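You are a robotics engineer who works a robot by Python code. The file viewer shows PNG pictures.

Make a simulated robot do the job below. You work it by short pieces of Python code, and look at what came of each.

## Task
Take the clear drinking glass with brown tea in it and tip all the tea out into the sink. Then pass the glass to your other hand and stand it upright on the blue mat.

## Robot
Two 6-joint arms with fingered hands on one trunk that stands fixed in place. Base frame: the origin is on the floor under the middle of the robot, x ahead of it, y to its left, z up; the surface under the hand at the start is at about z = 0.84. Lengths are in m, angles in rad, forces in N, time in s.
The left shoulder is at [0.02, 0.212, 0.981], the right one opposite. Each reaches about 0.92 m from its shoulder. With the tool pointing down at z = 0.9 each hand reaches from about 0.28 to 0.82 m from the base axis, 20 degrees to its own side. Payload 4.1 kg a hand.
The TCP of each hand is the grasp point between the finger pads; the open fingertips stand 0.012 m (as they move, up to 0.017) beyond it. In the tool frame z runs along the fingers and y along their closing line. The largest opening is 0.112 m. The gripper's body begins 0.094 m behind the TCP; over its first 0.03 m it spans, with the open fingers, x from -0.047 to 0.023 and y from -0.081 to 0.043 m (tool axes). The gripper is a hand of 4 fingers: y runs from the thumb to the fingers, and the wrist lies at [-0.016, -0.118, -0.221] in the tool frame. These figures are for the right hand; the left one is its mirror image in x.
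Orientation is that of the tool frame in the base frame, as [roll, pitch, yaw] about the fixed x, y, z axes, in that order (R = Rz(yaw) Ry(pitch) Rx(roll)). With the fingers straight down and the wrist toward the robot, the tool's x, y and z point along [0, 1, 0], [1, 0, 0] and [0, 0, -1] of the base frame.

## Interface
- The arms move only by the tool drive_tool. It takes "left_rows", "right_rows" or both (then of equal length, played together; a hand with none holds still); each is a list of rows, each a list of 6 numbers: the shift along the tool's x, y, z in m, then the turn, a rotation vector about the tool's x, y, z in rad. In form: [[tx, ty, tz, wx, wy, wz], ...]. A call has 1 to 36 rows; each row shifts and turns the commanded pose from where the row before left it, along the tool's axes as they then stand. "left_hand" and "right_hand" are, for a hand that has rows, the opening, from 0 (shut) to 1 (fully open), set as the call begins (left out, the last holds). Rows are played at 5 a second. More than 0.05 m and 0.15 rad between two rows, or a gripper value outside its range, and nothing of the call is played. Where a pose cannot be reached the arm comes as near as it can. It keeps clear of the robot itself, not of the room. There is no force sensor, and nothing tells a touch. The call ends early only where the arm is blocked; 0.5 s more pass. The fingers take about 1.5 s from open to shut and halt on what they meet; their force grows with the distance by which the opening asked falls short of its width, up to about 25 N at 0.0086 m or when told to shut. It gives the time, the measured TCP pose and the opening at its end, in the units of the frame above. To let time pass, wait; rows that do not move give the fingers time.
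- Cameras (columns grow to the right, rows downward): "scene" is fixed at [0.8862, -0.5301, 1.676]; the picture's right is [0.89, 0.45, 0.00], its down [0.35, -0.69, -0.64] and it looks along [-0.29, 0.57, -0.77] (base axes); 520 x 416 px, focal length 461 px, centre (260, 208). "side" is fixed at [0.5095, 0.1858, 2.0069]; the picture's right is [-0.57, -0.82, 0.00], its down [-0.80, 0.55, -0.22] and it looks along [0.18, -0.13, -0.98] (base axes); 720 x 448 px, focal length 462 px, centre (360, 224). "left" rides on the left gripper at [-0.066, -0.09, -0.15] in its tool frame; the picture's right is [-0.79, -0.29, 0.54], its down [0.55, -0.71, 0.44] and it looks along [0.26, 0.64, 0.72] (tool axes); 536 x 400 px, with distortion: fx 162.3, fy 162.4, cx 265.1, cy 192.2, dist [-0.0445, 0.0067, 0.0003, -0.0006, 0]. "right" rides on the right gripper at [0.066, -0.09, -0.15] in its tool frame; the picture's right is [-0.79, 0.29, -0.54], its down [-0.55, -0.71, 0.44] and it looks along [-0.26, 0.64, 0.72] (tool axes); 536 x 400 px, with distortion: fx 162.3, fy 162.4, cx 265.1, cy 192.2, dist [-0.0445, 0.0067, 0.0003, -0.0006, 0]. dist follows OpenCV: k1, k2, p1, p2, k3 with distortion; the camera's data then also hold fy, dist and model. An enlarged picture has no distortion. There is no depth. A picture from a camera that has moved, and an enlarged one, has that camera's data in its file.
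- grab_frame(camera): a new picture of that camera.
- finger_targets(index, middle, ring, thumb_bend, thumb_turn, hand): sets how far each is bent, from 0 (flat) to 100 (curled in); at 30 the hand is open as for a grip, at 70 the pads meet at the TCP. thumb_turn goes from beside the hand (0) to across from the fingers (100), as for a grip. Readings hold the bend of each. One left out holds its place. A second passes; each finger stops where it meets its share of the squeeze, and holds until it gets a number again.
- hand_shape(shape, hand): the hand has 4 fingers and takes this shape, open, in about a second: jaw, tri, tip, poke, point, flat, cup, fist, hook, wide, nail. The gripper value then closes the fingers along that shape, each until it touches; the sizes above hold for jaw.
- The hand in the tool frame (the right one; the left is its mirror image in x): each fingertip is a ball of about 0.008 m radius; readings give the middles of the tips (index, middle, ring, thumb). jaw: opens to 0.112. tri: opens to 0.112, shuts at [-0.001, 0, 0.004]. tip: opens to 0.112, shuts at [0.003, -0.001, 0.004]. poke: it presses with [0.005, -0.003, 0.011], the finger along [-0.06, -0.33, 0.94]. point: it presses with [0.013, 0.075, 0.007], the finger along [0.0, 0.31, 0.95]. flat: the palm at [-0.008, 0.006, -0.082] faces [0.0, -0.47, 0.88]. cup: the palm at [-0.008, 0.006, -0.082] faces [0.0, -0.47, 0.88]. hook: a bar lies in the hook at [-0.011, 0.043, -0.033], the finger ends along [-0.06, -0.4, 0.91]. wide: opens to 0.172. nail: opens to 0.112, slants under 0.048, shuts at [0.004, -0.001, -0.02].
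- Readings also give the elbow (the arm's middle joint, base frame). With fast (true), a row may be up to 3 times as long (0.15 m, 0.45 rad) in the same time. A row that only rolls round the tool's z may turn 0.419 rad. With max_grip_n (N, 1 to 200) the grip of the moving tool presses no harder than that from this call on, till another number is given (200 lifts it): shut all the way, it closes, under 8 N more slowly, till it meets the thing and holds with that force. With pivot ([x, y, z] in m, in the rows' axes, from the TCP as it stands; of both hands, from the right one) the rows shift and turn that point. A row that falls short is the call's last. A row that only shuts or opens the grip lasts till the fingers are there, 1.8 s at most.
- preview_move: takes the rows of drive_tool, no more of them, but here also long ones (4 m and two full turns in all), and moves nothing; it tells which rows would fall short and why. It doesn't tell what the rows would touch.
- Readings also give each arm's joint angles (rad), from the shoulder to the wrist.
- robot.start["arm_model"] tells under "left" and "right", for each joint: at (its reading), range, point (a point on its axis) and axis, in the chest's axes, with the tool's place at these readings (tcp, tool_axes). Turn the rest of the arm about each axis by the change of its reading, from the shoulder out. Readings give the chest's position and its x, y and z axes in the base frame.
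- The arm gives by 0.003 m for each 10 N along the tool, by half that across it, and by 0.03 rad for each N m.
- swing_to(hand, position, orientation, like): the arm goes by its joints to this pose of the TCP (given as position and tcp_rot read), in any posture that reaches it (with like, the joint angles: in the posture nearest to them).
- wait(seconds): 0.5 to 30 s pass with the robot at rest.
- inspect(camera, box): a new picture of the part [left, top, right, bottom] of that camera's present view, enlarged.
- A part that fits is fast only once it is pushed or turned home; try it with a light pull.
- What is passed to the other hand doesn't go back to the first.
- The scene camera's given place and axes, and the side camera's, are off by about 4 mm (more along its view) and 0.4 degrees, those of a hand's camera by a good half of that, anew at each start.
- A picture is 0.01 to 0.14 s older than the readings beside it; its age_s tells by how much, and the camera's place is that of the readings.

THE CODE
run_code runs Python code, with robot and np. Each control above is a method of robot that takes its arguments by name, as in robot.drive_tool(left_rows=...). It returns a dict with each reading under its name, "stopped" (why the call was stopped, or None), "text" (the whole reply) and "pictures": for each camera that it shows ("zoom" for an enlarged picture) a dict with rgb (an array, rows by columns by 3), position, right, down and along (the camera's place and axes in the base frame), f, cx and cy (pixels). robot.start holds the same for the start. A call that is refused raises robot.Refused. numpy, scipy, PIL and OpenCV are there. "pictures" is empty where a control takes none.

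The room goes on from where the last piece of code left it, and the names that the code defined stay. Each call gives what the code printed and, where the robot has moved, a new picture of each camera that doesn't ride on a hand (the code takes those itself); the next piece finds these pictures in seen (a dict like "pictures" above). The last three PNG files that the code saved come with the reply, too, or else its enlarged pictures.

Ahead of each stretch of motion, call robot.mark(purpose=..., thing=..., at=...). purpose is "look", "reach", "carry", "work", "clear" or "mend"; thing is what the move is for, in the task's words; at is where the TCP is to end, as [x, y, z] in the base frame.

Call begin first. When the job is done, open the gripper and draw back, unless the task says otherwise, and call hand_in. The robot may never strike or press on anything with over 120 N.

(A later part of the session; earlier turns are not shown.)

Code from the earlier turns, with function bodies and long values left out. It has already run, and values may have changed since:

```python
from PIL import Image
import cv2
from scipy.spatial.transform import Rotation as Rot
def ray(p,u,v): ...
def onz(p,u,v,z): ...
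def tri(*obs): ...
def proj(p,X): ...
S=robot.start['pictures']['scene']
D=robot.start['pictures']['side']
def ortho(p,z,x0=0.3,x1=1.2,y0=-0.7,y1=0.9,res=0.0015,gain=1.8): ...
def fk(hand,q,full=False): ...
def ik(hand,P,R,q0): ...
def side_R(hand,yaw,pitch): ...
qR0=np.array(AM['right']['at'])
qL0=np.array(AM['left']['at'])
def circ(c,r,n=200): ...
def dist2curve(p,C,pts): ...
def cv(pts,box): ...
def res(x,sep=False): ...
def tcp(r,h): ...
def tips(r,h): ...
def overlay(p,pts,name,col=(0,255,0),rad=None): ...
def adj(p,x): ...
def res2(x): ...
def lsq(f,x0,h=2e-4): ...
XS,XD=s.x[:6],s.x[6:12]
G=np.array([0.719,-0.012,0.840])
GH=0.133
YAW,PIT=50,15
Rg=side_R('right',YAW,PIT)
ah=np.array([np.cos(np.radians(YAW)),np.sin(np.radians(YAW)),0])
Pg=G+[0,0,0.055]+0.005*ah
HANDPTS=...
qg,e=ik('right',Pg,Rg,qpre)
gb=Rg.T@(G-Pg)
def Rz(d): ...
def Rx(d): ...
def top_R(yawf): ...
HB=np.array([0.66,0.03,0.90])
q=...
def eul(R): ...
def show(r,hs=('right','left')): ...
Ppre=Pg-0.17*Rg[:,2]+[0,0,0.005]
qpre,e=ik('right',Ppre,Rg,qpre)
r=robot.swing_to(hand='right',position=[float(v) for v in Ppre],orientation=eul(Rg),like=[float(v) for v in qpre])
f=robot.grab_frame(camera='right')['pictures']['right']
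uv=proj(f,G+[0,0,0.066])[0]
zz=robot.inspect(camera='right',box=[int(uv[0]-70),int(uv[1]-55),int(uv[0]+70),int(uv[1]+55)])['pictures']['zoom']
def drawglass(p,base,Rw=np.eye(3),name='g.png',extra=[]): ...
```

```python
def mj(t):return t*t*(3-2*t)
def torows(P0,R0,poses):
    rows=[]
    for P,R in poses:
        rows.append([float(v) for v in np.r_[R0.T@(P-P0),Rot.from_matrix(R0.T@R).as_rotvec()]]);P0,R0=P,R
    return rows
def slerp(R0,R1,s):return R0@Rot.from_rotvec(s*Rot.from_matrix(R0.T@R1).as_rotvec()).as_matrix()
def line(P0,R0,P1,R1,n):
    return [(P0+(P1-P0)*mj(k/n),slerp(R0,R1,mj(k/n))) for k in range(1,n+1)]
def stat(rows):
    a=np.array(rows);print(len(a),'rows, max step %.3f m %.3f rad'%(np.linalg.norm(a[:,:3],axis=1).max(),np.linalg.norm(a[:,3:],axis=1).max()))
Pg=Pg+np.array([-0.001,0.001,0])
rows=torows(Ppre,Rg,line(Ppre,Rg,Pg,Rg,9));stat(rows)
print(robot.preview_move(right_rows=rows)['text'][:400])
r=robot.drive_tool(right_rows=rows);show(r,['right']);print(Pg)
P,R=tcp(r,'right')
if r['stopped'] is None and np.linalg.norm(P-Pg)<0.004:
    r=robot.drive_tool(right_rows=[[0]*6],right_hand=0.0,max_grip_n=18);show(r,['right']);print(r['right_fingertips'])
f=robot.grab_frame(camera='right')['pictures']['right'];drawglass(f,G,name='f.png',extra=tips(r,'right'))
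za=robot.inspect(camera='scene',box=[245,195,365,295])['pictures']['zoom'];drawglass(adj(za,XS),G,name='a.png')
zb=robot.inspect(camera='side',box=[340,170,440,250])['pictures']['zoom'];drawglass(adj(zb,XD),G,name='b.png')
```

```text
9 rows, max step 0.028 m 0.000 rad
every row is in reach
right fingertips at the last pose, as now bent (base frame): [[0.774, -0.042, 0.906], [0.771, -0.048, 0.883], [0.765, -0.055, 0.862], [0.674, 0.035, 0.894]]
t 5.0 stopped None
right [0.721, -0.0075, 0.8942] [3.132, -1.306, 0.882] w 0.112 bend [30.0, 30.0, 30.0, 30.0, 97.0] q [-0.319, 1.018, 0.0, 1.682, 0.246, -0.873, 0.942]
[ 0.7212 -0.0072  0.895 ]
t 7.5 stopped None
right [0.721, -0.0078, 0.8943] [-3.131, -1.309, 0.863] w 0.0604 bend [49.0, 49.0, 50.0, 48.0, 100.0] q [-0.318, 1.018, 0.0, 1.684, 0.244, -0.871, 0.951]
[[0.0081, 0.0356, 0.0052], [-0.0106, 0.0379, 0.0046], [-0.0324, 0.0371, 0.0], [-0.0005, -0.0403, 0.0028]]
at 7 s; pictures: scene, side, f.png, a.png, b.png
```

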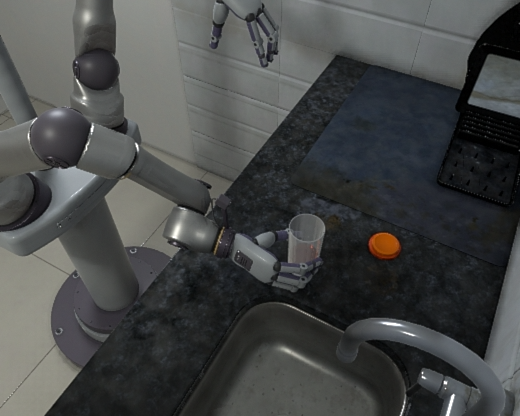

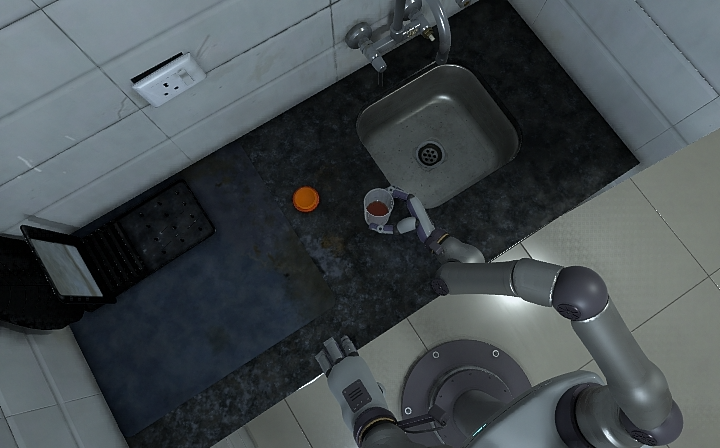

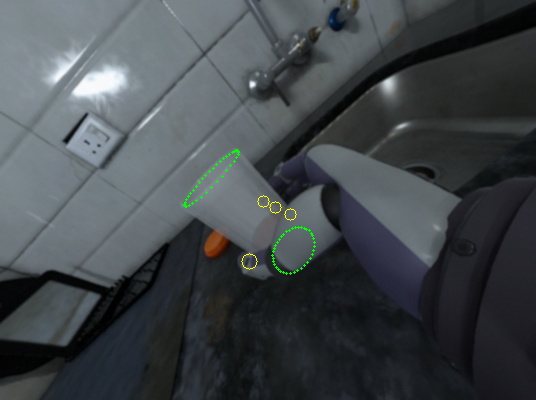

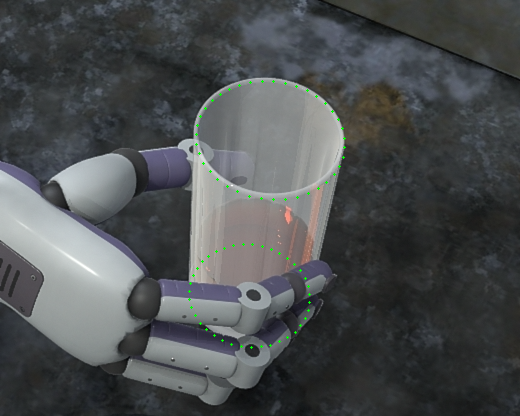

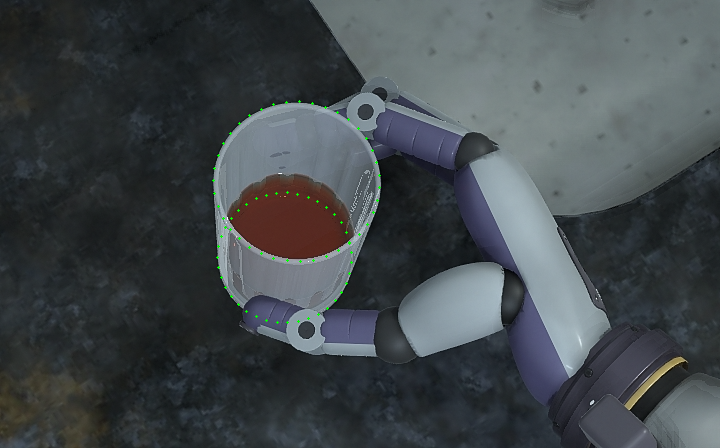

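```python
P,R=tcp(r,'right')
gb=R.T@(G+[0,0.0005,0]-P);gR=R.T.copy();print(gb)
def glass(r,h='right'):
    P,R=tcp(r,h);return P+R@gb,R@gR
def pourpose(tilt):
    k=max(0,75-tilt)
    lip=np.array([0.775,-0.275+0.0003*k,0.895+0.0016*k])
    base=lip-Rx(-tilt)@np.array([0,0.034,GH])
    R=Rx(-tilt)@Rz(-15)@Rg
    return base-R@gb,R
P1,R1=pourpose(0);print(P1)
def bez(pts,s):
    pts=[np.array(p,float) for p in pts]
    while len(pts)>1: pts=[a+(b-a)*s for a,b in zip(pts[:-1],pts[1:])]
    return pts[0]
n=15
poses=[(bez([Pg,Pg+[0,0,0.055],Pg+[0.005,-0.02,0.065],P1+[-0.01,0.06,0.01],P1],mj(k/n)),slerp(Rg,R1,mj(mj(k/n)))) for k in range(1,n+1)]
print(np.array([p for p,_ in poses]))
rows=torows(Pg,Rg,poses);stat(rows)
print(robot.preview_move(right_rows=rows)['text'][:100])
robot.mark(purpose='carry',thing='glass of tea, to the sink',at=[float(v) for v in P1])
r=robot.drive_tool(right_rows=rows);show(r,['right']);print(r['right_fingertips'])
def box(p,X,w,h):
    u,v=proj(p,X)[0];H,W=p['rgb'].shape[:2]
    u=min(max(u,w),W-w);v=min(max(v,h),H-h)
    return [int(u-w),int(v-h),int(u+w),int(v+h)]
def look(B,Rw,hand='right',w=60,h=48):
    out=[]
    c=B+Rw@[0,0,0.066]
    if hand:
        f=robot.grab_frame(camera=hand)['pictures'][hand];drawglass(f,B,Rw,'f.png');out.append(f)
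    za=robot.inspect(camera='scene',box=box(S,c,w,h))['pictures']['zoom'];drawglass(adj(za,XS),B,Rw,'a.png')
    zb=robot.inspect(camera='side',box=box(D,c,w,h*0.8))['pictures']['zoom'];drawglass(adj(zb,XD),B,Rw,'b.png')
    return out+[za,zb]
pics=look(*glass(r))
```

```text
[-0.0535  0.001   0.0101]
[ 0.7778 -0.2833  0.9363]
[[ 0.7212 -0.0072  0.8978]
 [ 0.7213 -0.0075  0.9051]
 [ 0.7217 -0.0091  0.9151]
 [ 0.7227 -0.0138  0.9257]
 [ 0.725  -0.024   0.9354]
 [ 0.7289 -0.0421  0.9428]
 [ 0.7347 -0.0692  0.9473]
 [ 0.7422 -0.1045  0.9491]
 [ 0.7506 -0.1449  0.9484]
 [ 0.759  -0.1858  0.9463]
 [ 0.7663 -0.2224  0.9434]
 [ 0.7719 -0.2509  0.9406]
 [ 0.7754 -0.2699  0.9383]
 [ 0.7773 -0.2801  0.9368]
 [ 0.7778 -0.2833  0.9363]]
15 rows, max step 0.042 m 0.039 rad
every row is in reach
right fingertips at the last pose, as now bent (base frame): [[0.805, -0.309, 
t 10.8 stopped None
right [0.7786, -0.2829, 0.9348] [-3.121, -1.31, 0.592] w 0.0538 bend [52.0, 51.0, 51.0, 51.0, 100.0] q [0.065, 0.855, 0.0, 1.545, 0.086, -0.651, 1.0]
[[0.0096, 0.0332, 0.004], [-0.0109, 0.0348, 0.0041], [-0.0317, 0.0347, 0.0003], [0.0, -0.0372, 0.0029]]
at 11 s; pictures: scene, side, f.png, a.png, b.png
```

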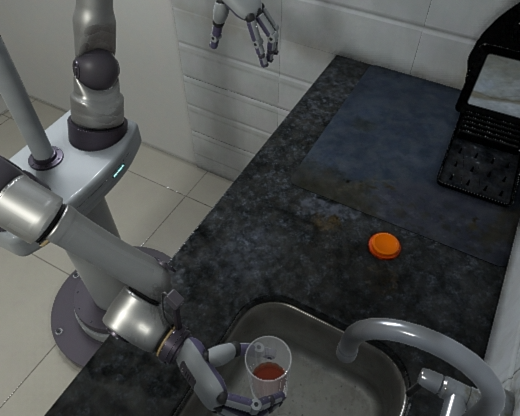

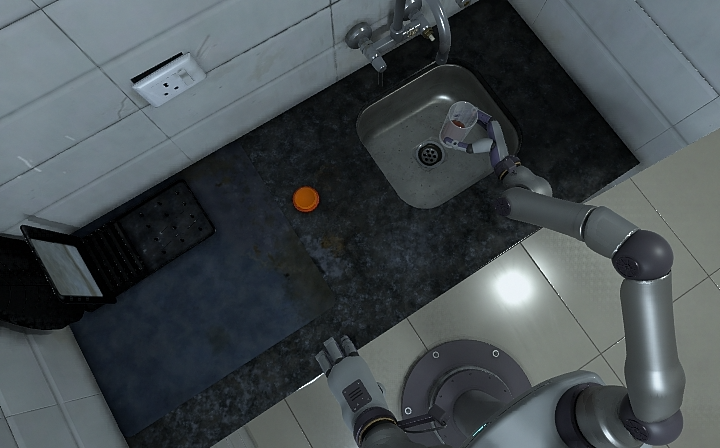

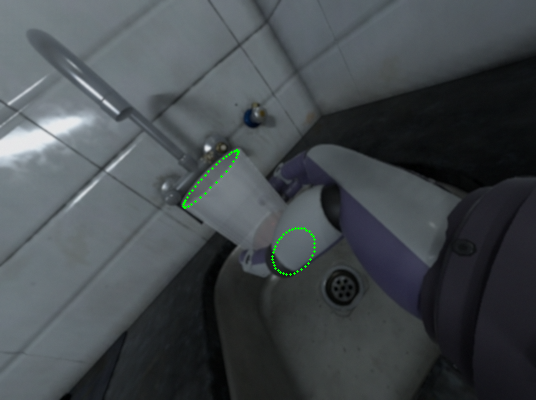

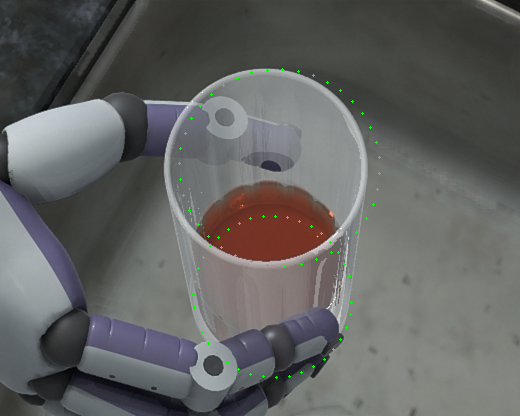

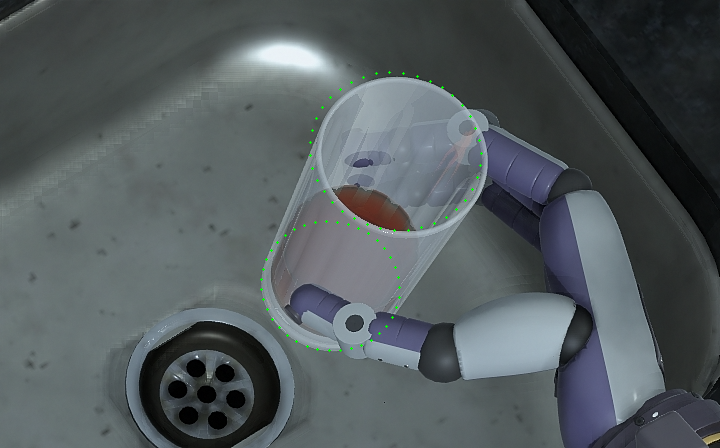

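```python
tl=[5,13,21.2,29.5,37.5,45,52,58,63.5,68.5,73,77,81,85,89,93.5,98.5,104,110,116,121,124,125]
poses=[pourpose(t) for t in tl]
rows=torows(P1,R1,poses)+[[0]*6]*6;stat(rows)
print(robot.preview_move(right_rows=rows)['text'][:100])
P2,R2=poses[-1]
robot.mark(purpose='work',thing='tip the tea out into the sink',at=[float(v) for v in P2])
r=robot.drive_tool(right_rows=rows);show(r,['right']);print(r['right_fingertips'])
pics=look(*glass(r))
```

```text
29 rows, max step 0.014 m 0.145 rad
every row is in reach
right fingertips at the last pose, as now bent (base frame): [[0.802, -0.302, 
t 16.9 stopped None
right [0.7767, -0.3215, 0.9644] [1.999, 0.74, 1.281] w 0.0524 bend [52.0, 51.0, 52.0, 51.0, 100.0] q [-0.002, 0.89, 0.0, 1.578, 0.087, -1.096, -1.161]
[[0.0084, 0.0324, 0.0044], [-0.0106, 0.0345, 0.0031], [-0.0311, 0.0335, -0.001], [0.001, -0.0385, 0.003]]
at 17 s; pictures: scene, side, f.png, a.png, b.png
```

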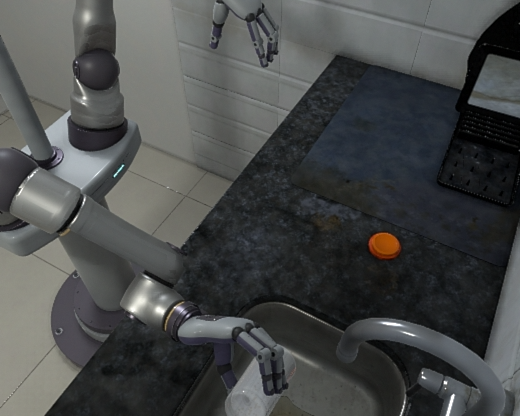

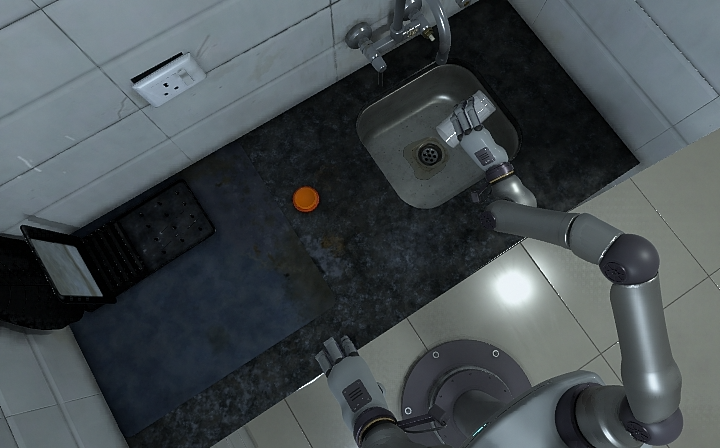

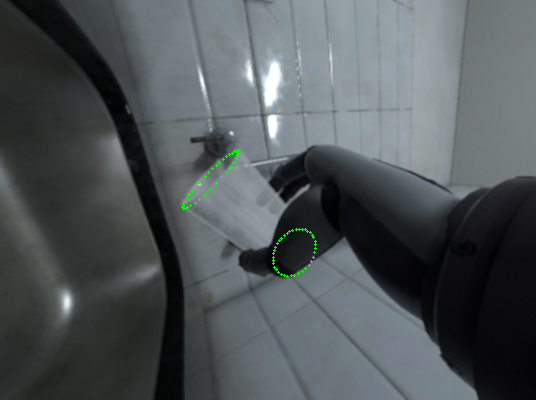

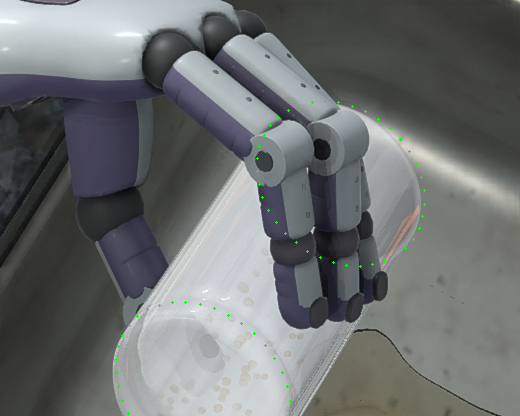

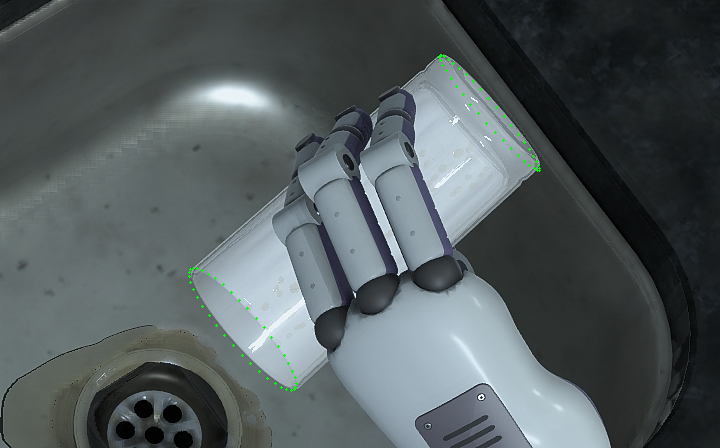

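```python
a=robot.inspect(camera='right',box=[130,130,300,270])['pictures']['zoom']
b=robot.inspect(camera='side',box=[380,70,530,210])['pictures']['zoom']
c=robot.inspect(camera='scene',box=[200,330,320,416])['pictures']['zoom']
```

```text
at 17 s; pictures: 033_zoom.png, 034_zoom.png, 035_zoom.png
```

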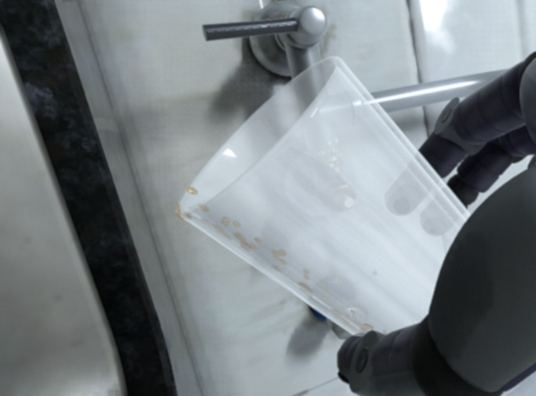

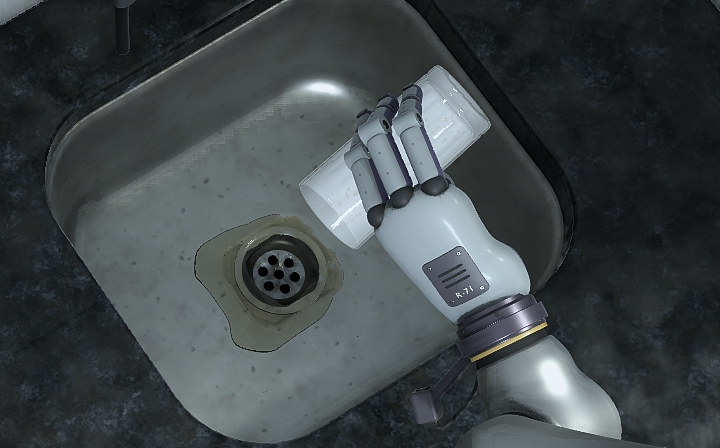

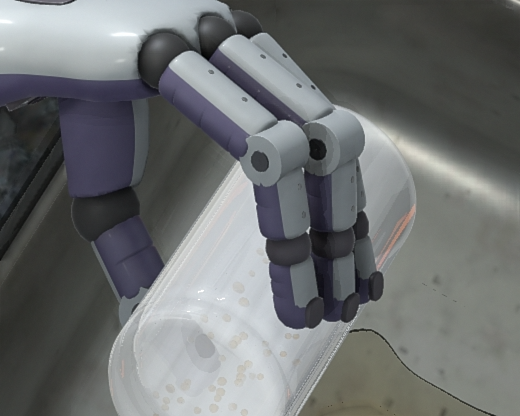

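```python
robot.mark(purpose='work',thing='let the last tea drip into the sink',at=[float(v) for v in P2])
r=robot.hand_shape(shape='tri',hand='left');show(r);print(r['left_fingertips'])
a=robot.inspect(camera='right',box=[130,130,300,270])['pictures']['zoom']
c=robot.inspect(camera='scene',box=[195,0,295,80])['pictures']['zoom']
```

```text
t 17.8 stopped None
right [0.7767, -0.3215, 0.9644] [1.999, 0.74, 1.281] w 0.0524 bend [52.0, 51.0, 52.0, 51.0, 100.0] q [-0.002, 0.89, 0.0, 1.578, 0.087, -1.096, -1.161]
left [0.4433, 0.2312, 1.1375] [-3.141, 0.0, 1.571] w 0.1121 bend [30.0, 30.0, 90.0, 30.0, 97.0] q [-0.456, -0.028, 0.0, 1.885, -0.703, 0.909, 0.675]
[[-0.0118, 0.0627, 0.0044], [0.0114, 0.0638, 0.0036], [0.0269, -0.0189, -0.0378], [0.0004, -0.0638, 0.0023]]
at 18 s; pictures: scene, side, 037_zoom.png, 038_zoom.png
```

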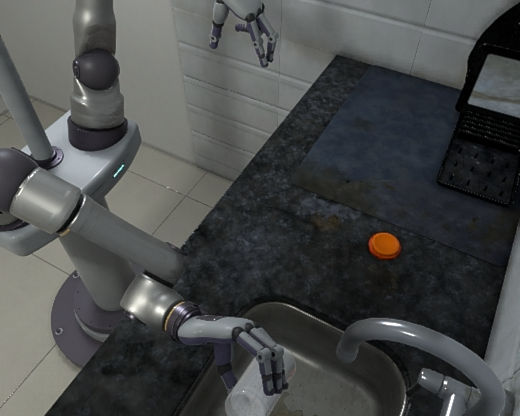

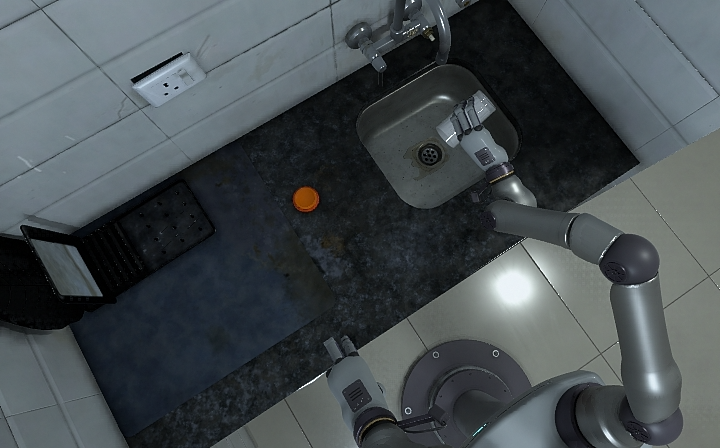

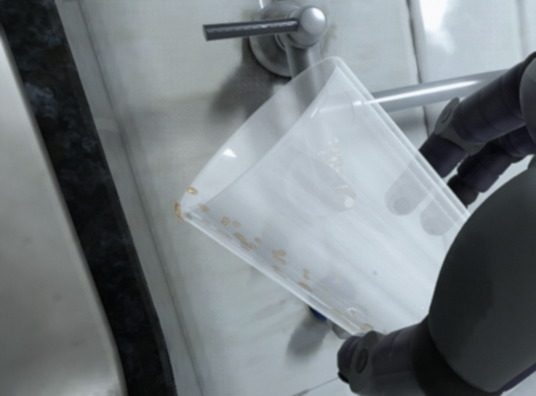

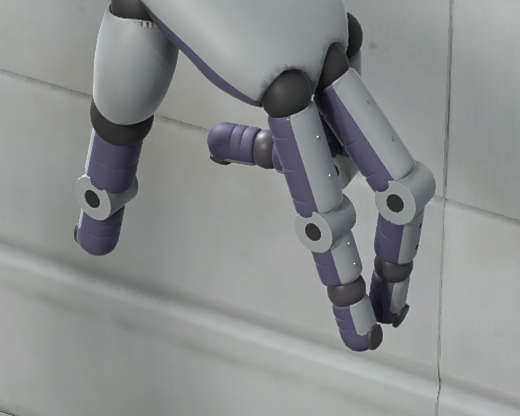

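```python
HB=np.array([0.66,0.03,0.89])
N=28
def trap(n,r=3):
    v=np.array([min(1,(k+0.5)/r,(n-k-0.5)/r) for k in range(n)]);return np.cumsum(v)/v.sum()
tt=list(125*(1-trap(19,3)))+[0]*(N-19)
b0=P1+R1@gb
posesR=[];posesL=[]
PL0=np.array([0.4432,0.2312,1.1375]);RL0=top_R(0)
PL1=HB+[0,0,GH+0.05];RL1=top_R(-30)
for k in range(1,N+1):
    s=mj(np.clip((k-12)/(N-12),0,1));t=max(0,tt[k-1])
    P,R=pourpose(t);base=P+R@gb+(HB-b0)*s
    R=Rx(-t)@Rz(-15+25*s)@Rg
    posesR.append((base-R@gb,R))
    s=mj(np.clip((k-10)/(N-10),0,1))
    p=PL0+(PL1-PL0)*s;p[2]=PL0[2]+(PL1[2]-PL0[2])*s**2
    posesL.append((p,slerp(RL0,RL1,s)))
rowsR=torows(P2,R2,posesR);rowsL=torows(PL0,RL0,posesL);stat(rowsR);stat(rowsL)
pv=robot.preview_move(right_rows=rowsR,left_rows=rowsL);print(pv['text'])
P3,R3=posesR[-1]
# preview of the later left descent as well
rowsL2=torows(PL1,RL1,line(PL1,RL1,PL1-[0,0,0.068],RL1,4))
print(robot.preview_move(right_rows=rowsR+[[0]*6]*4,left_rows=rowsL+rowsL2)['text'])
for (P,R),t in zip(posesR,tt):print(round(t),P,(P+R@gb),P+R@HANDPTS[6])
```

```text
28 rows, max step 0.036 m 0.139 rad
28 rows, max step 0.025 m 0.043 rad
every row is in reach
left fingertips at the last pose, as now bent (base frame): [[0.709, -0.012, 1.069], [0.721, 0.007, 1.069], [0.657, 0.062, 1.111], [0.605, 0.061, 1.071]]
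right fingertips at the last pose, as now bent (base frame): [[0.692, 0.024, 0.952], [0.691, 0.018, 0.932], [0.687, 0.01, 0.914], [0.63, 0.056, 0.944]]
every row is in reach
left fingertips at the last pose, as now bent (base frame): [[0.709, -0.012, 1.001], [0.721, 0.007, 1.001], [0.657, 0.062, 1.043], [0.605, 0.061, 1.003]]
right fingertips at the last pose, as now bent (base frame): [[0.692, 0.024, 0.952], [0.691, 0.018, 0.932], [0.687, 0.01, 0.914], [0.63, 0.056, 0.944]]
124 [ 0.7778 -0.3234  0.9643] [ 0.775  -0.3668  0.9971] [ 0.6215 -0.2383  0.9071]
120 [ 0.7778 -0.328   0.9609] [ 0.775  -0.3735  0.9906] [ 0.6215 -0.2392  0.9095]
113 [ 0.7778 -0.3351  0.9544] [ 0.775  -0.3837  0.9788] [ 0.6215 -0.2411  0.9135]
105 [ 0.7778 -0.3426  0.9457] [ 0.775  -0.3941  0.9632] [ 0.6215 -0.2439  0.9179]
98 [ 0.7778 -0.3489  0.936 ] [ 0.775  -0.4023  0.9464] [ 0.6215 -0.2473  0.922 ]
90 [ 0.7778 -0.3538  0.9256] [ 0.775  -0.4081  0.9286] [ 0.6215 -0.2512  0.9255]
82 [ 0.7778 -0.3572  0.9146] [ 0.775  -0.4114  0.9102] [ 0.6215 -0.2556  0.9284]
74 [ 0.7778 -0.3589  0.9045] [ 0.775  -0.412   0.8928] [ 0.6215 -0.2601  0.932 ]
66 [ 0.7778 -0.3569  0.9055] [ 0.775  -0.4079  0.8867] [ 0.6215 -0.2627  0.9462]
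59 [ 0.7778 -0.3533  0.9065] [ 0.775  -0.4013  0.881 ] [ 0.6215 -0.2655  0.9596]
51 [ 0.7778 -0.3482  0.9079] [ 0.775  -0.3923  0.876 ] [ 0.6215 -0.2685  0.9724]
43 [ 0.7778 -0.3416  0.9097] [ 0.775  -0.3809  0.8721] [ 0.6215 -0.2714  0.9844]
35 [ 0.7765 -0.33    0.9122] [ 0.7737 -0.3639  0.8697] [ 0.6202 -0.2712  0.9963]
27 [ 0.7728 -0.3106  0.9158] [ 0.7701 -0.3384  0.8691] [ 0.6165 -0.2657  1.0081]
20 [ 0.7671 -0.2844  0.9206] [ 0.7644 -0.3057  0.8705] [ 0.6109 -0.2557  1.0192]
12 [ 0.7596 -0.2525  0.9267] [ 0.757  -0.2669  0.8742] [ 0.6036 -0.2417  1.0292]
5 [ 0.7508 -0.2182  0.9329] [ 0.7483 -0.2266  0.8792] [ 0.5952 -0.2242  1.0365]
1 [ 0.741  -0.185   0.9375] [ 0.7386 -0.1898  0.8833] [ 0.5861 -0.2038  1.0405]
0 [ 0.7304 -0.1541  0.9396] [ 0.7282 -0.1578  0.8853] [ 0.5765 -0.1813  1.0421]
0 [ 0.7196 -0.1245  0.9403] [ 0.7175 -0.1282  0.886 ] [ 0.5669 -0.158   1.0429]
0 [ 0.7087 -0.0949  0.941 ] [ 0.7068 -0.0987  0.8867] [ 0.5575 -0.1346  1.0436]
0 [ 0.6981 -0.0663  0.9418] [ 0.6964 -0.0701  0.8875] [ 0.5486 -0.1118  1.0443]
0 [ 0.6883 -0.0395  0.9424] [ 0.6867 -0.0434  0.8881] [ 0.5405 -0.0905  1.045 ]
0 [ 0.6794 -0.0155  0.943 ] [ 0.678  -0.0195  0.8888] [ 0.5335 -0.0713  1.0456]
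0 [0.672  0.0048 0.9436] [0.6706 0.0008 0.8893] [ 0.5276 -0.0551  1.0461]
0 [0.6662 0.0204 0.944 ] [0.6649 0.0164 0.8897] [ 0.5232 -0.0426  1.0465]
0 [0.6625 0.0305 0.9442] [0.6613 0.0264 0.8899] [ 0.5203 -0.0345  1.0468]
0 [0.6612 0.0341 0.9443] [0.66 0.03 0.89] [ 0.5194 -0.0316  1.0469]
at 18 s; pictures: scene, side
```

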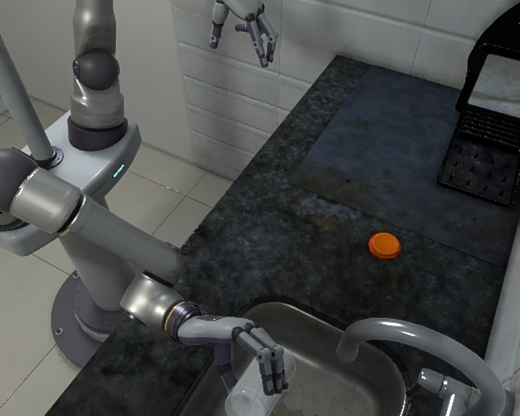

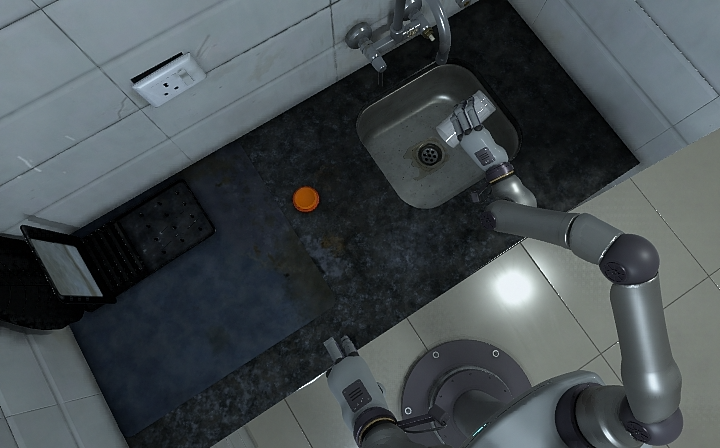

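```python
robot.mark(purpose='carry',thing='empty glass, to the left hand',at=[float(v) for v in P3])
r=robot.drive_tool(right_rows=rowsR,left_rows=rowsL);show(r);print(r['right_fingertips']);print(P3,PL1)
B,Rw=glass(r);print(B,Rw[:,2])
c0=B+[0,0,0.1]
fl=robot.grab_frame(camera='left')['pictures']['left']
zl=robot.inspect(camera='left',box=box(fl,c0,80,60))['pictures']['zoom']
fr=robot.grab_frame(camera='right')['pictures']['right']
zr=robot.inspect(camera='right',box=box(fr,c0,100,75))['pictures']['zoom']
za=robot.inspect(camera='scene',box=box(S,c0,70,56))['pictures']['zoom']
zb=robot.inspect(camera='side',box=box(D,c0,70,44))['pictures']['zoom']
T=np.vstack([tips(r,'left'),tips(r,'right')])
drawglass(zl,B,Rw,'l.png',T);drawglass(zr,B,Rw,'r.png',T);drawglass(adj(za,XS),B,Rw,'a.png',T);drawglass(adj(zb,XD),B,Rw,'b.png',T)
Image.fromarray(np.hstack([np.array(Image.open('l.png')),np.array(Image.open('r.png'))])).save('lr.png')
```

```text
t 23.9 stopped None
right [0.6605, 0.0347, 0.9443] [3.134, -1.31, 1.054] w 0.0522 bend [52.0, 51.0, 51.0, 51.0, 100.0] q [-0.393, 0.866, 0.0, 1.89, 0.122, -0.862, 1.019]
left [0.66, 0.0304, 1.0734] [3.14, 0.006, 1.05] w 0.1121 bend [30.0, 30.0, 93.0, 30.0, 97.0] q [-0.469, 0.826, 0.0, 0.817, -0.269, 1.011, -0.063]
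[[0.0084, 0.0324, 0.0044], [-0.0106, 0.0345, 0.0031], [-0.0311, 0.0335, -0.001], [0.0009, -0.0379, 0.0029]]
[0.6612 0.0341 0.9443] [0.66  0.03  1.073]
[0.6594 0.0306 0.89  ] [-0.0046  0.0015  1.    ]
at 24 s; pictures: scene, side, a.png, b.png, lr.png
```

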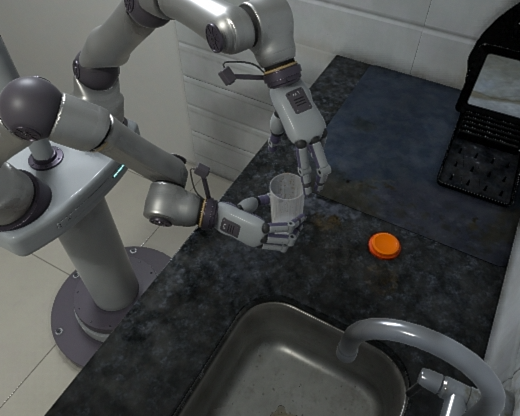

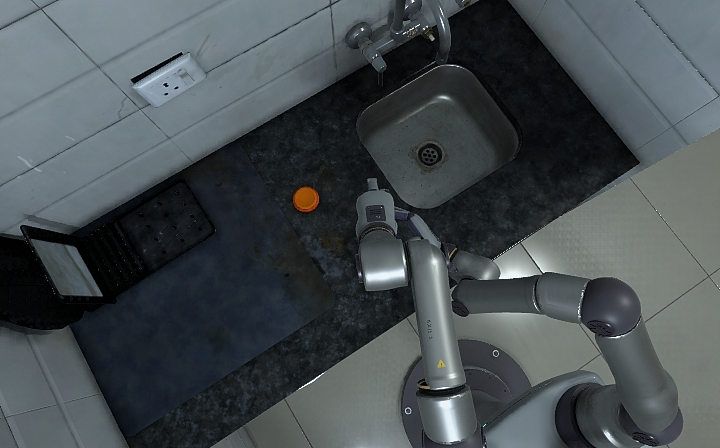

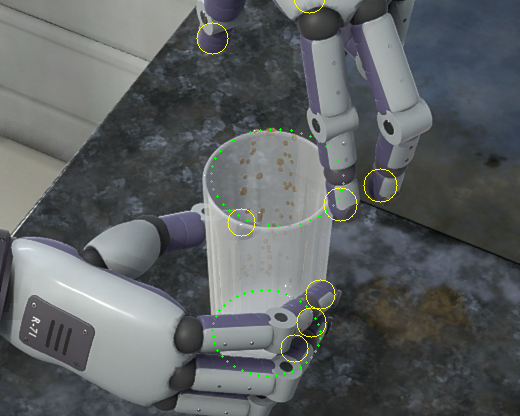

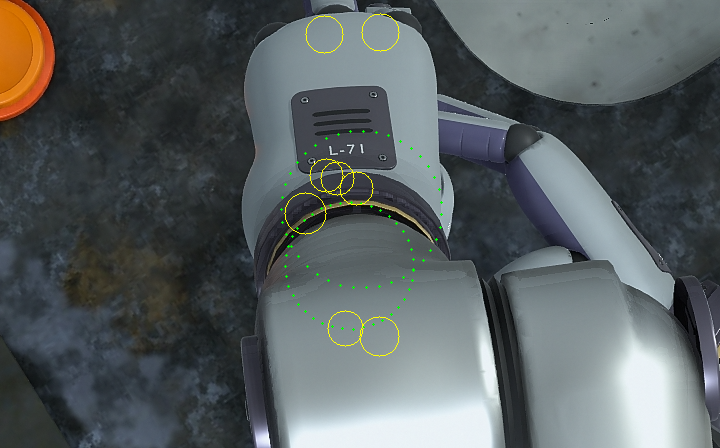

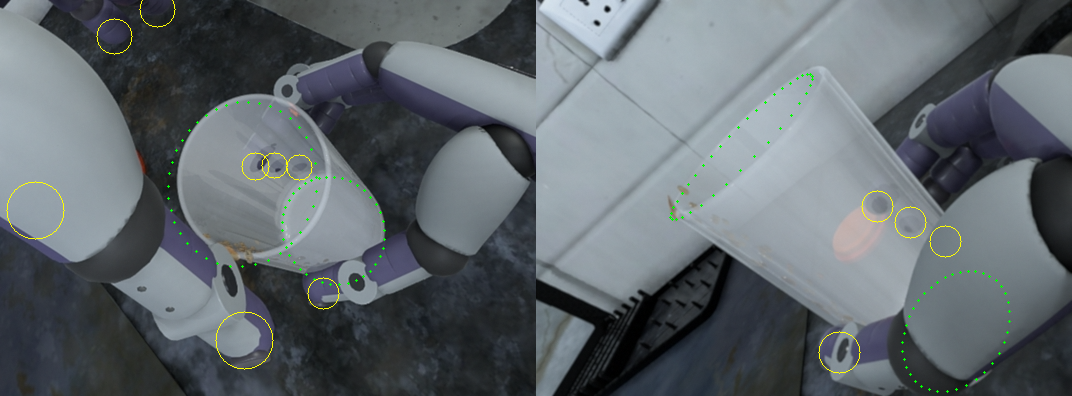

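```python
def up(p,name,k=2,bx=None):
    im=Image.fromarray(p['rgb'])
    if bx: im=im.crop(bx)
    im=im.resize((im.width*k,im.height*k),Image.LANCZOS)
    a=np.array(im).astype(float);lo,hi=np.percentile(a,1),np.percentile(a,99.7)
    Image.fromarray(np.clip((a-lo)/(hi-lo)*255,0,255).astype(np.uint8)).save(name)
up(zl,'l.png',3,(150,60,420,330));up(zr,'r.png',2);up(za,'a.png',3,(170,100,370,416))
```

```text
at 24 s; pictures: l.png, r.png, a.png
```

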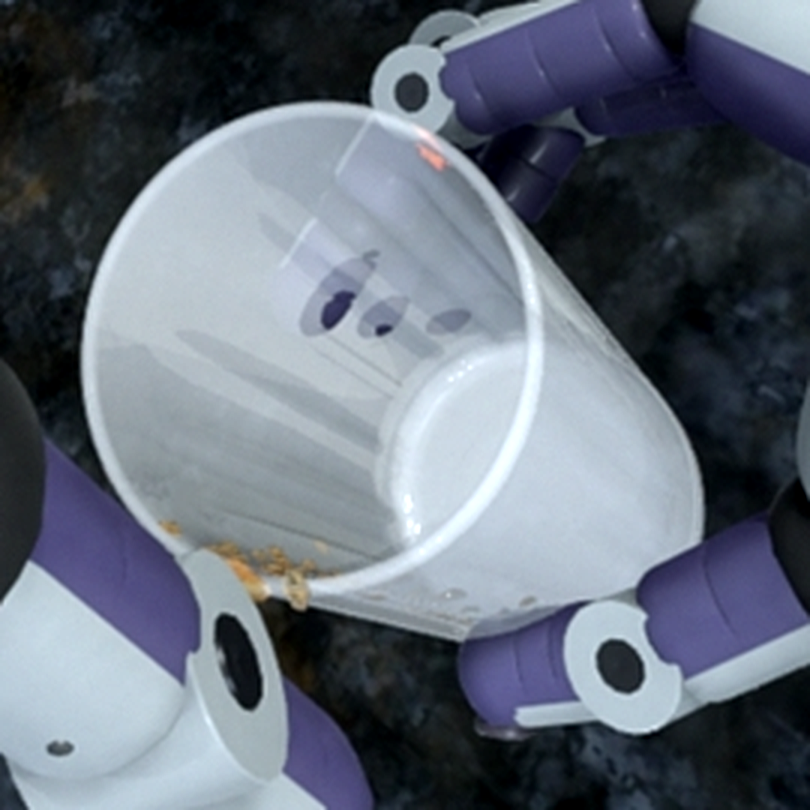

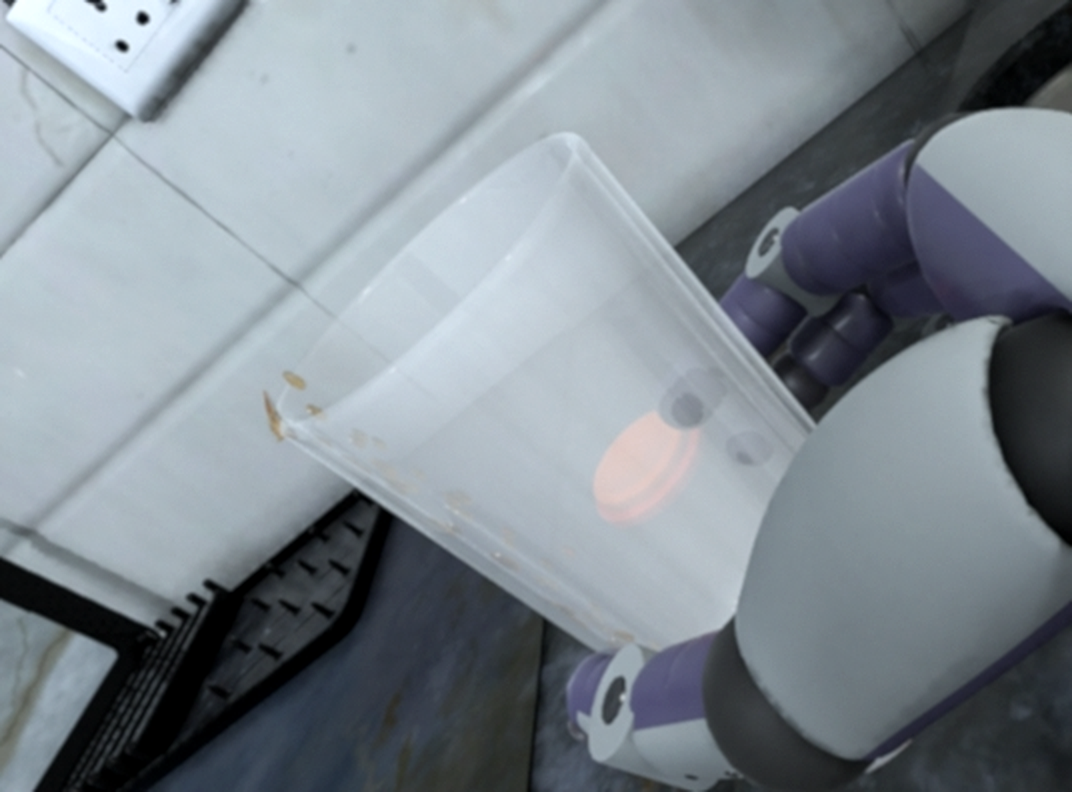

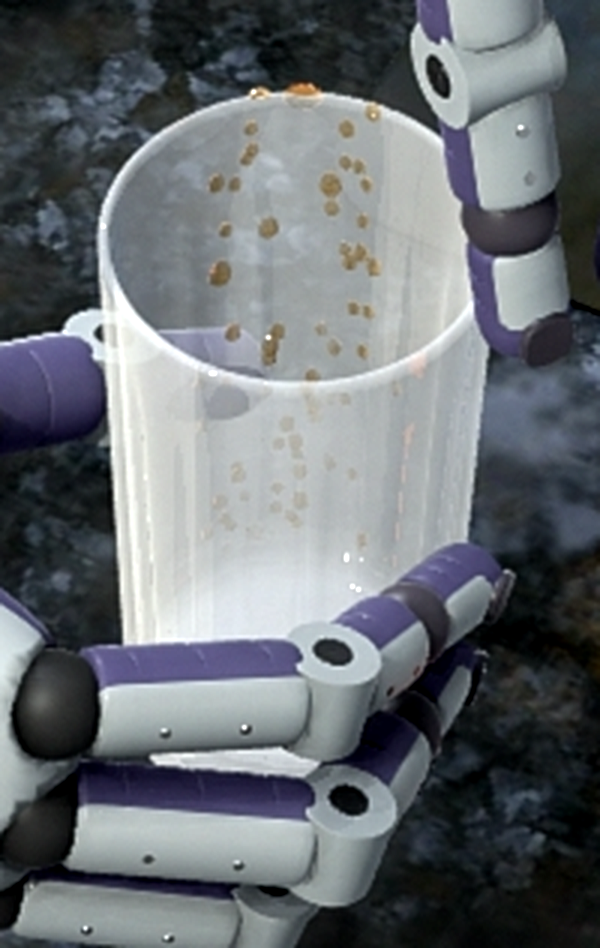

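```python
def cvk(pts,o,k): return [(o[0]+(u+0.5)/k-0.5,o[1]+(v+0.5)/k-0.5) for u,v in pts]
obs=[(zl,cvk([(320,101),(220,127),(130,208),(82,350),(105,470),(150,535),(350,592),(450,543),(520,450),(544,340),(510,210),(430,130)],(150,60),3),
        cvk([(690,445),(704,510)],(150,60),3),cvk([(560,268),(640,370),(380,622),(450,638)],(150,60),3)),
     (zr,cvk([(565,132),(480,181),(380,272),(300,362),(278,420)],(0,0),2),[],cvk([(680,257),(800,409),(400,518),(580,641)],(0,0),2)),
     (adj(za,XS),cvk([(300,94),(200,112),(130,160),(98,240),(400,110),(200,370),(300,391),(400,372)],(170,100),3),[],cvk([(108,420),(122,630),(486,380),(470,530)],(170,100),3))]
def sil(p,base,Rw):
    ax=Rw[:,2];o=np.array(p['position'])-base;o=o-ax*(o@ax);dd=np.linalg.norm(o);e1=o/dd;e2=np.cross(ax,e1);out=[]
    for sg in(1,-1):
        h=np.linspace(0,GH,600)[:,None];rr=0.0308+(0.0342-0.0308)*h/GH;cs=rr/dd
        out.append(base+h*ax+rr*(cs*e1+sg*np.sqrt(1-cs**2)*e2))
    return np.vstack(out)
def fitglass(obs,B0,verbose=True):
    def f(x):
        Rw=Rot.from_rotvec([x[3],x[4],0]).as_matrix();base=x[:3];out=[]
        for i,(p,rim,bs,sd) in enumerate(obs):
            p=adj(p,np.r_[0,0,0,x[5+3*i:8+3*i]])
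            out+=dist2curve(p,base+circ([0,0,GH],0.0342,2000)@Rw.T,rim)+dist2curve(p,base+circ([0,0,0],0.0308,2000)@Rw.T,bs)+dist2curve(p,sil(p,base,Rw),sd)
        return np.r_[out,x[5:]/0.0015]
    s=lsq(f,np.r_[B0,0,0,np.zeros(3*len(obs))])
    Rw=Rot.from_rotvec([s.x[3],s.x[4],0]).as_matrix()
    if verbose: print('base',s.x[:3],'axis',Rw[:,2],'rim',s.x[:3]+GH*Rw[:,2],'cam',s.x[5:],'res',np.abs(s.fun).mean())
    return s.x[:3],Rw
Bf,Rf=fitglass(obs,B)
for o in obs: fitglass([o],B)
```

```text
base [0.659  0.0289 0.8913] axis [-0.0297 -0.0281  0.9992] rim [0.6551 0.0251 1.0242] cam [-0.0006  0.      0.0002  0.0021  0.0003  0.0004 -0.0014 -0.0003 -0.0006] res 0.4869526787123634
base [0.6601 0.0286 0.8912] axis [-0.0337 -0.0258  0.9991] rim [0.6556 0.0252 1.0241] cam [0. 0. 0.] res 0.17886367055963287
base [0.6591 0.0304 0.8907] axis [-0.0607 -0.0522  0.9968] rim [0.651  0.0235 1.0233] cam [0. 0. 0.] res 0.5463140435184388
base [0.6631 0.0214 0.8988] axis [-0.0288 -0.0111  0.9995] rim [0.6592 0.0199 1.0317] cam [-0.0001  0.0001 -0.0002] res 0.2563760497121554
at 24 s; pictures: none, as the robot has not moved
```

```python
Bf=np.array([0.6593,0.0288,0.8912]);Rf=Rot.from_rotvec([0.027,-0.031,0]).as_matrix();print(Rf[:,2])
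RL2=Rf@top_R(-30)
PL2=Bf+(GH-0.018)*Rf[:,2]-RL2@np.array([0.0007,-0.001,0])
n=7
poses=[]
for k in range(1,n+1):
    s=mj(k/n);s2=mj(min(1,k/4))
    p=PL1+(PL2-PL1)*np.array([s2,s2,s]);poses.append((p,slerp(RL1,RL2,s2)))
rows=torows(PL1,RL1,poses);stat(rows)
print(robot.preview_move(left_rows=rows)['text'])
robot.mark(purpose='reach',thing='glass, taken over by the left hand',at=[float(v) for v in PL2])
r=robot.drive_tool(left_rows=rows);show(r);print(PL2)
P,R=tcp(r,'left')
if r['stopped'] is None and np.linalg.norm(P-PL2)<0.003:
    r=robot.drive_tool(left_rows=[[0]*6],left_hand=0.0,max_grip_n=15);show(r);print(r['left_fingertips'])
def look2(r,B,Rw,zc=0.1):
    global zl,zr,za
    c0=B+[0,0,zc]
    fl=robot.grab_frame(camera='left')['pictures']['left']
    zl=robot.inspect(camera='left',box=box(fl,c0,90,68))['pictures']['zoom']
    fr=robot.grab_frame(camera='right')['pictures']['right']
    zr=robot.inspect(camera='right',box=box(fr,c0,100,75))['pictures']['zoom']
    za=robot.inspect(camera='scene',box=box(S,c0,65,52))['pictures']['zoom']
    drawglass(zl,B,Rw,'l.png');drawglass(zr,B,Rw,'r.png');drawglass(adj(za,XS),B,Rw,'a.png')
look2(r,Bf,Rf)
```

```text
[-0.031  -0.027   0.9992]
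7 rows, max step 0.014 m 0.014 rad
every row is in reach
left fingertips at the last pose, as now bent (base frame): [[0.705, -0.018, 1.003], [0.718, 0.002, 1.004], [0.651, 0.057, 1.052], [0.601, 0.056, 1.004]]
t 25.6 stopped None
right [0.6606, 0.0345, 0.9443] [3.134, -1.31, 1.054] w 0.0523 bend [52.0, 51.0, 52.0, 51.0, 99.0] q [-0.393, 0.866, 0.0, 1.89, 0.122, -0.862, 1.019]
left [0.6572, 0.0234, 1.0065] [3.124, -0.036, 1.052] w 0.1121 bend [30.0, 30.0, 93.0, 30.0, 97.0] q [-0.454, 0.768, 0.0, 1.197, -0.398, 0.686, 0.063]
[0.6563 0.0246 1.0061]
t 28.1 stopped None
right [0.6605, 0.0346, 0.9444] [3.127, -1.31, 1.061] w 0.0525 bend [52.0, 51.0, 51.0, 51.0, 100.0] q [-0.393, 0.866, 0.0, 1.89, 0.122, -0.864, 1.019]
left [0.6572, 0.0233, 1.0067] [3.124, -0.036, 1.052] w 0.062 bend [51.0, 51.0, 94.0, 45.0, 99.0] q [-0.454, 0.77, 0.0, 1.196, -0.398, 0.686, 0.063]
[[-0.0084, 0.0351, 0.0033], [0.011, 0.0353, 0.004], [0.0271, -0.021, -0.0443], [0.0002, -0.0449, 0.0027]]
at 28 s; pictures: scene, side, l.png, r.png, a.png
```

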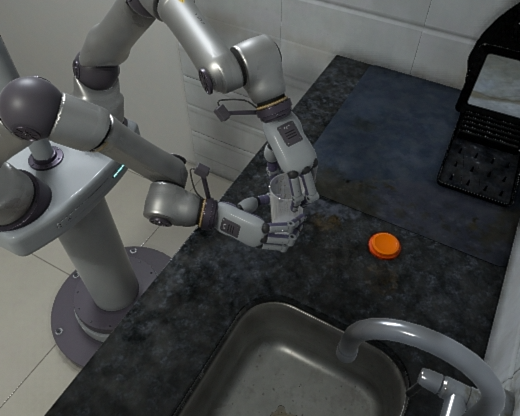

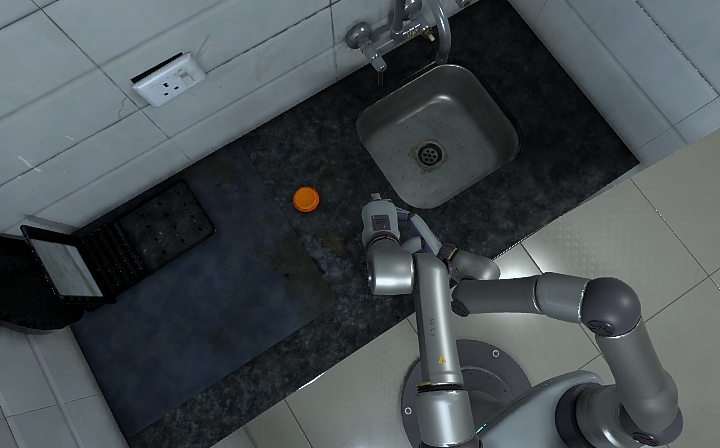

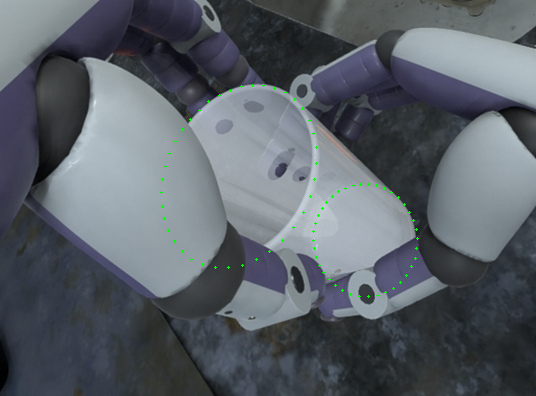

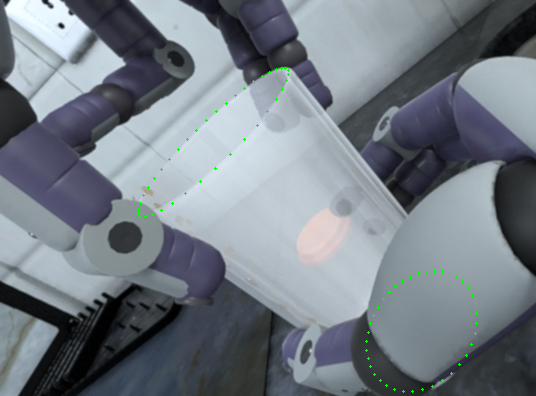

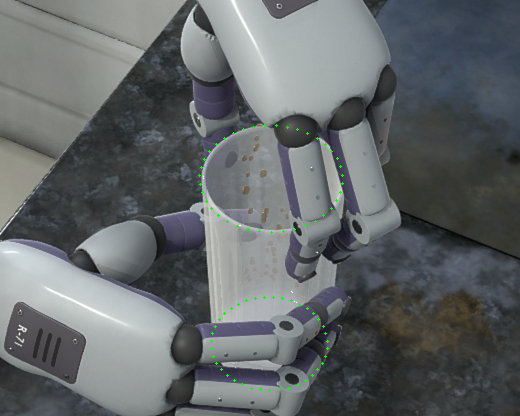

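```python
a3=np.array([np.cos(np.radians(60)),np.sin(np.radians(60)),0])
P4=P3-0.16*a3+[0.0,-0.02,0.035];R4=Rz(-8)@R3
n=10
poses=[(P3,R3)]*4+[(bez([P3,P3-0.09*a3+[0,0,0.004],P4],mj(k/n)),slerp(R3,R4,mj(k/n)**2)) for k in range(1,n+1)]
rows=torows(P3,R3,poses);stat(rows)
print(robot.preview_move(right_rows=rows)['text'])
robot.mark(purpose='clear',thing='right hand lets go of the glass',at=[float(v) for v in P4])
r=robot.drive_tool(right_rows=rows,right_hand=1.0);show(r);print(r['left_fingertips'])
look2(r,Bf,Rf,0.07)
```

```text
14 rows, max step 0.027 m 0.027 rad
every row is in reach
right fingertips at the last pose, as now bent (base frame): [[0.61, -0.139, 0.987], [0.609, -0.145, 0.967], [0.603, -0.152, 0.949], [0.553, -0.099, 0.979]]
t 32.6 stopped None
right [0.5805, -0.1241, 0.9781] [3.124, -1.306, 0.931] w 0.1073 bend [30.0, 30.0, 30.0, 33.0, 97.0] q [-0.194, 0.532, 0.0, 2.339, 0.035, -1.021, 1.044]
left [0.6571, 0.0235, 1.006] [3.124, -0.035, 1.052] w 0.0576 bend [51.0, 51.0, 100.0, 48.0, 99.0] q [-0.454, 0.768, 0.0, 1.199, -0.398, 0.684, 0.063]
[[-0.0091, 0.034, 0.0049], [0.0112, 0.0335, 0.0052], [0.0281, -0.0236, -0.0633], [-0.0002, -0.0429, 0.0027]]
at 33 s; pictures: scene, side, l.png, r.png, a.png
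```

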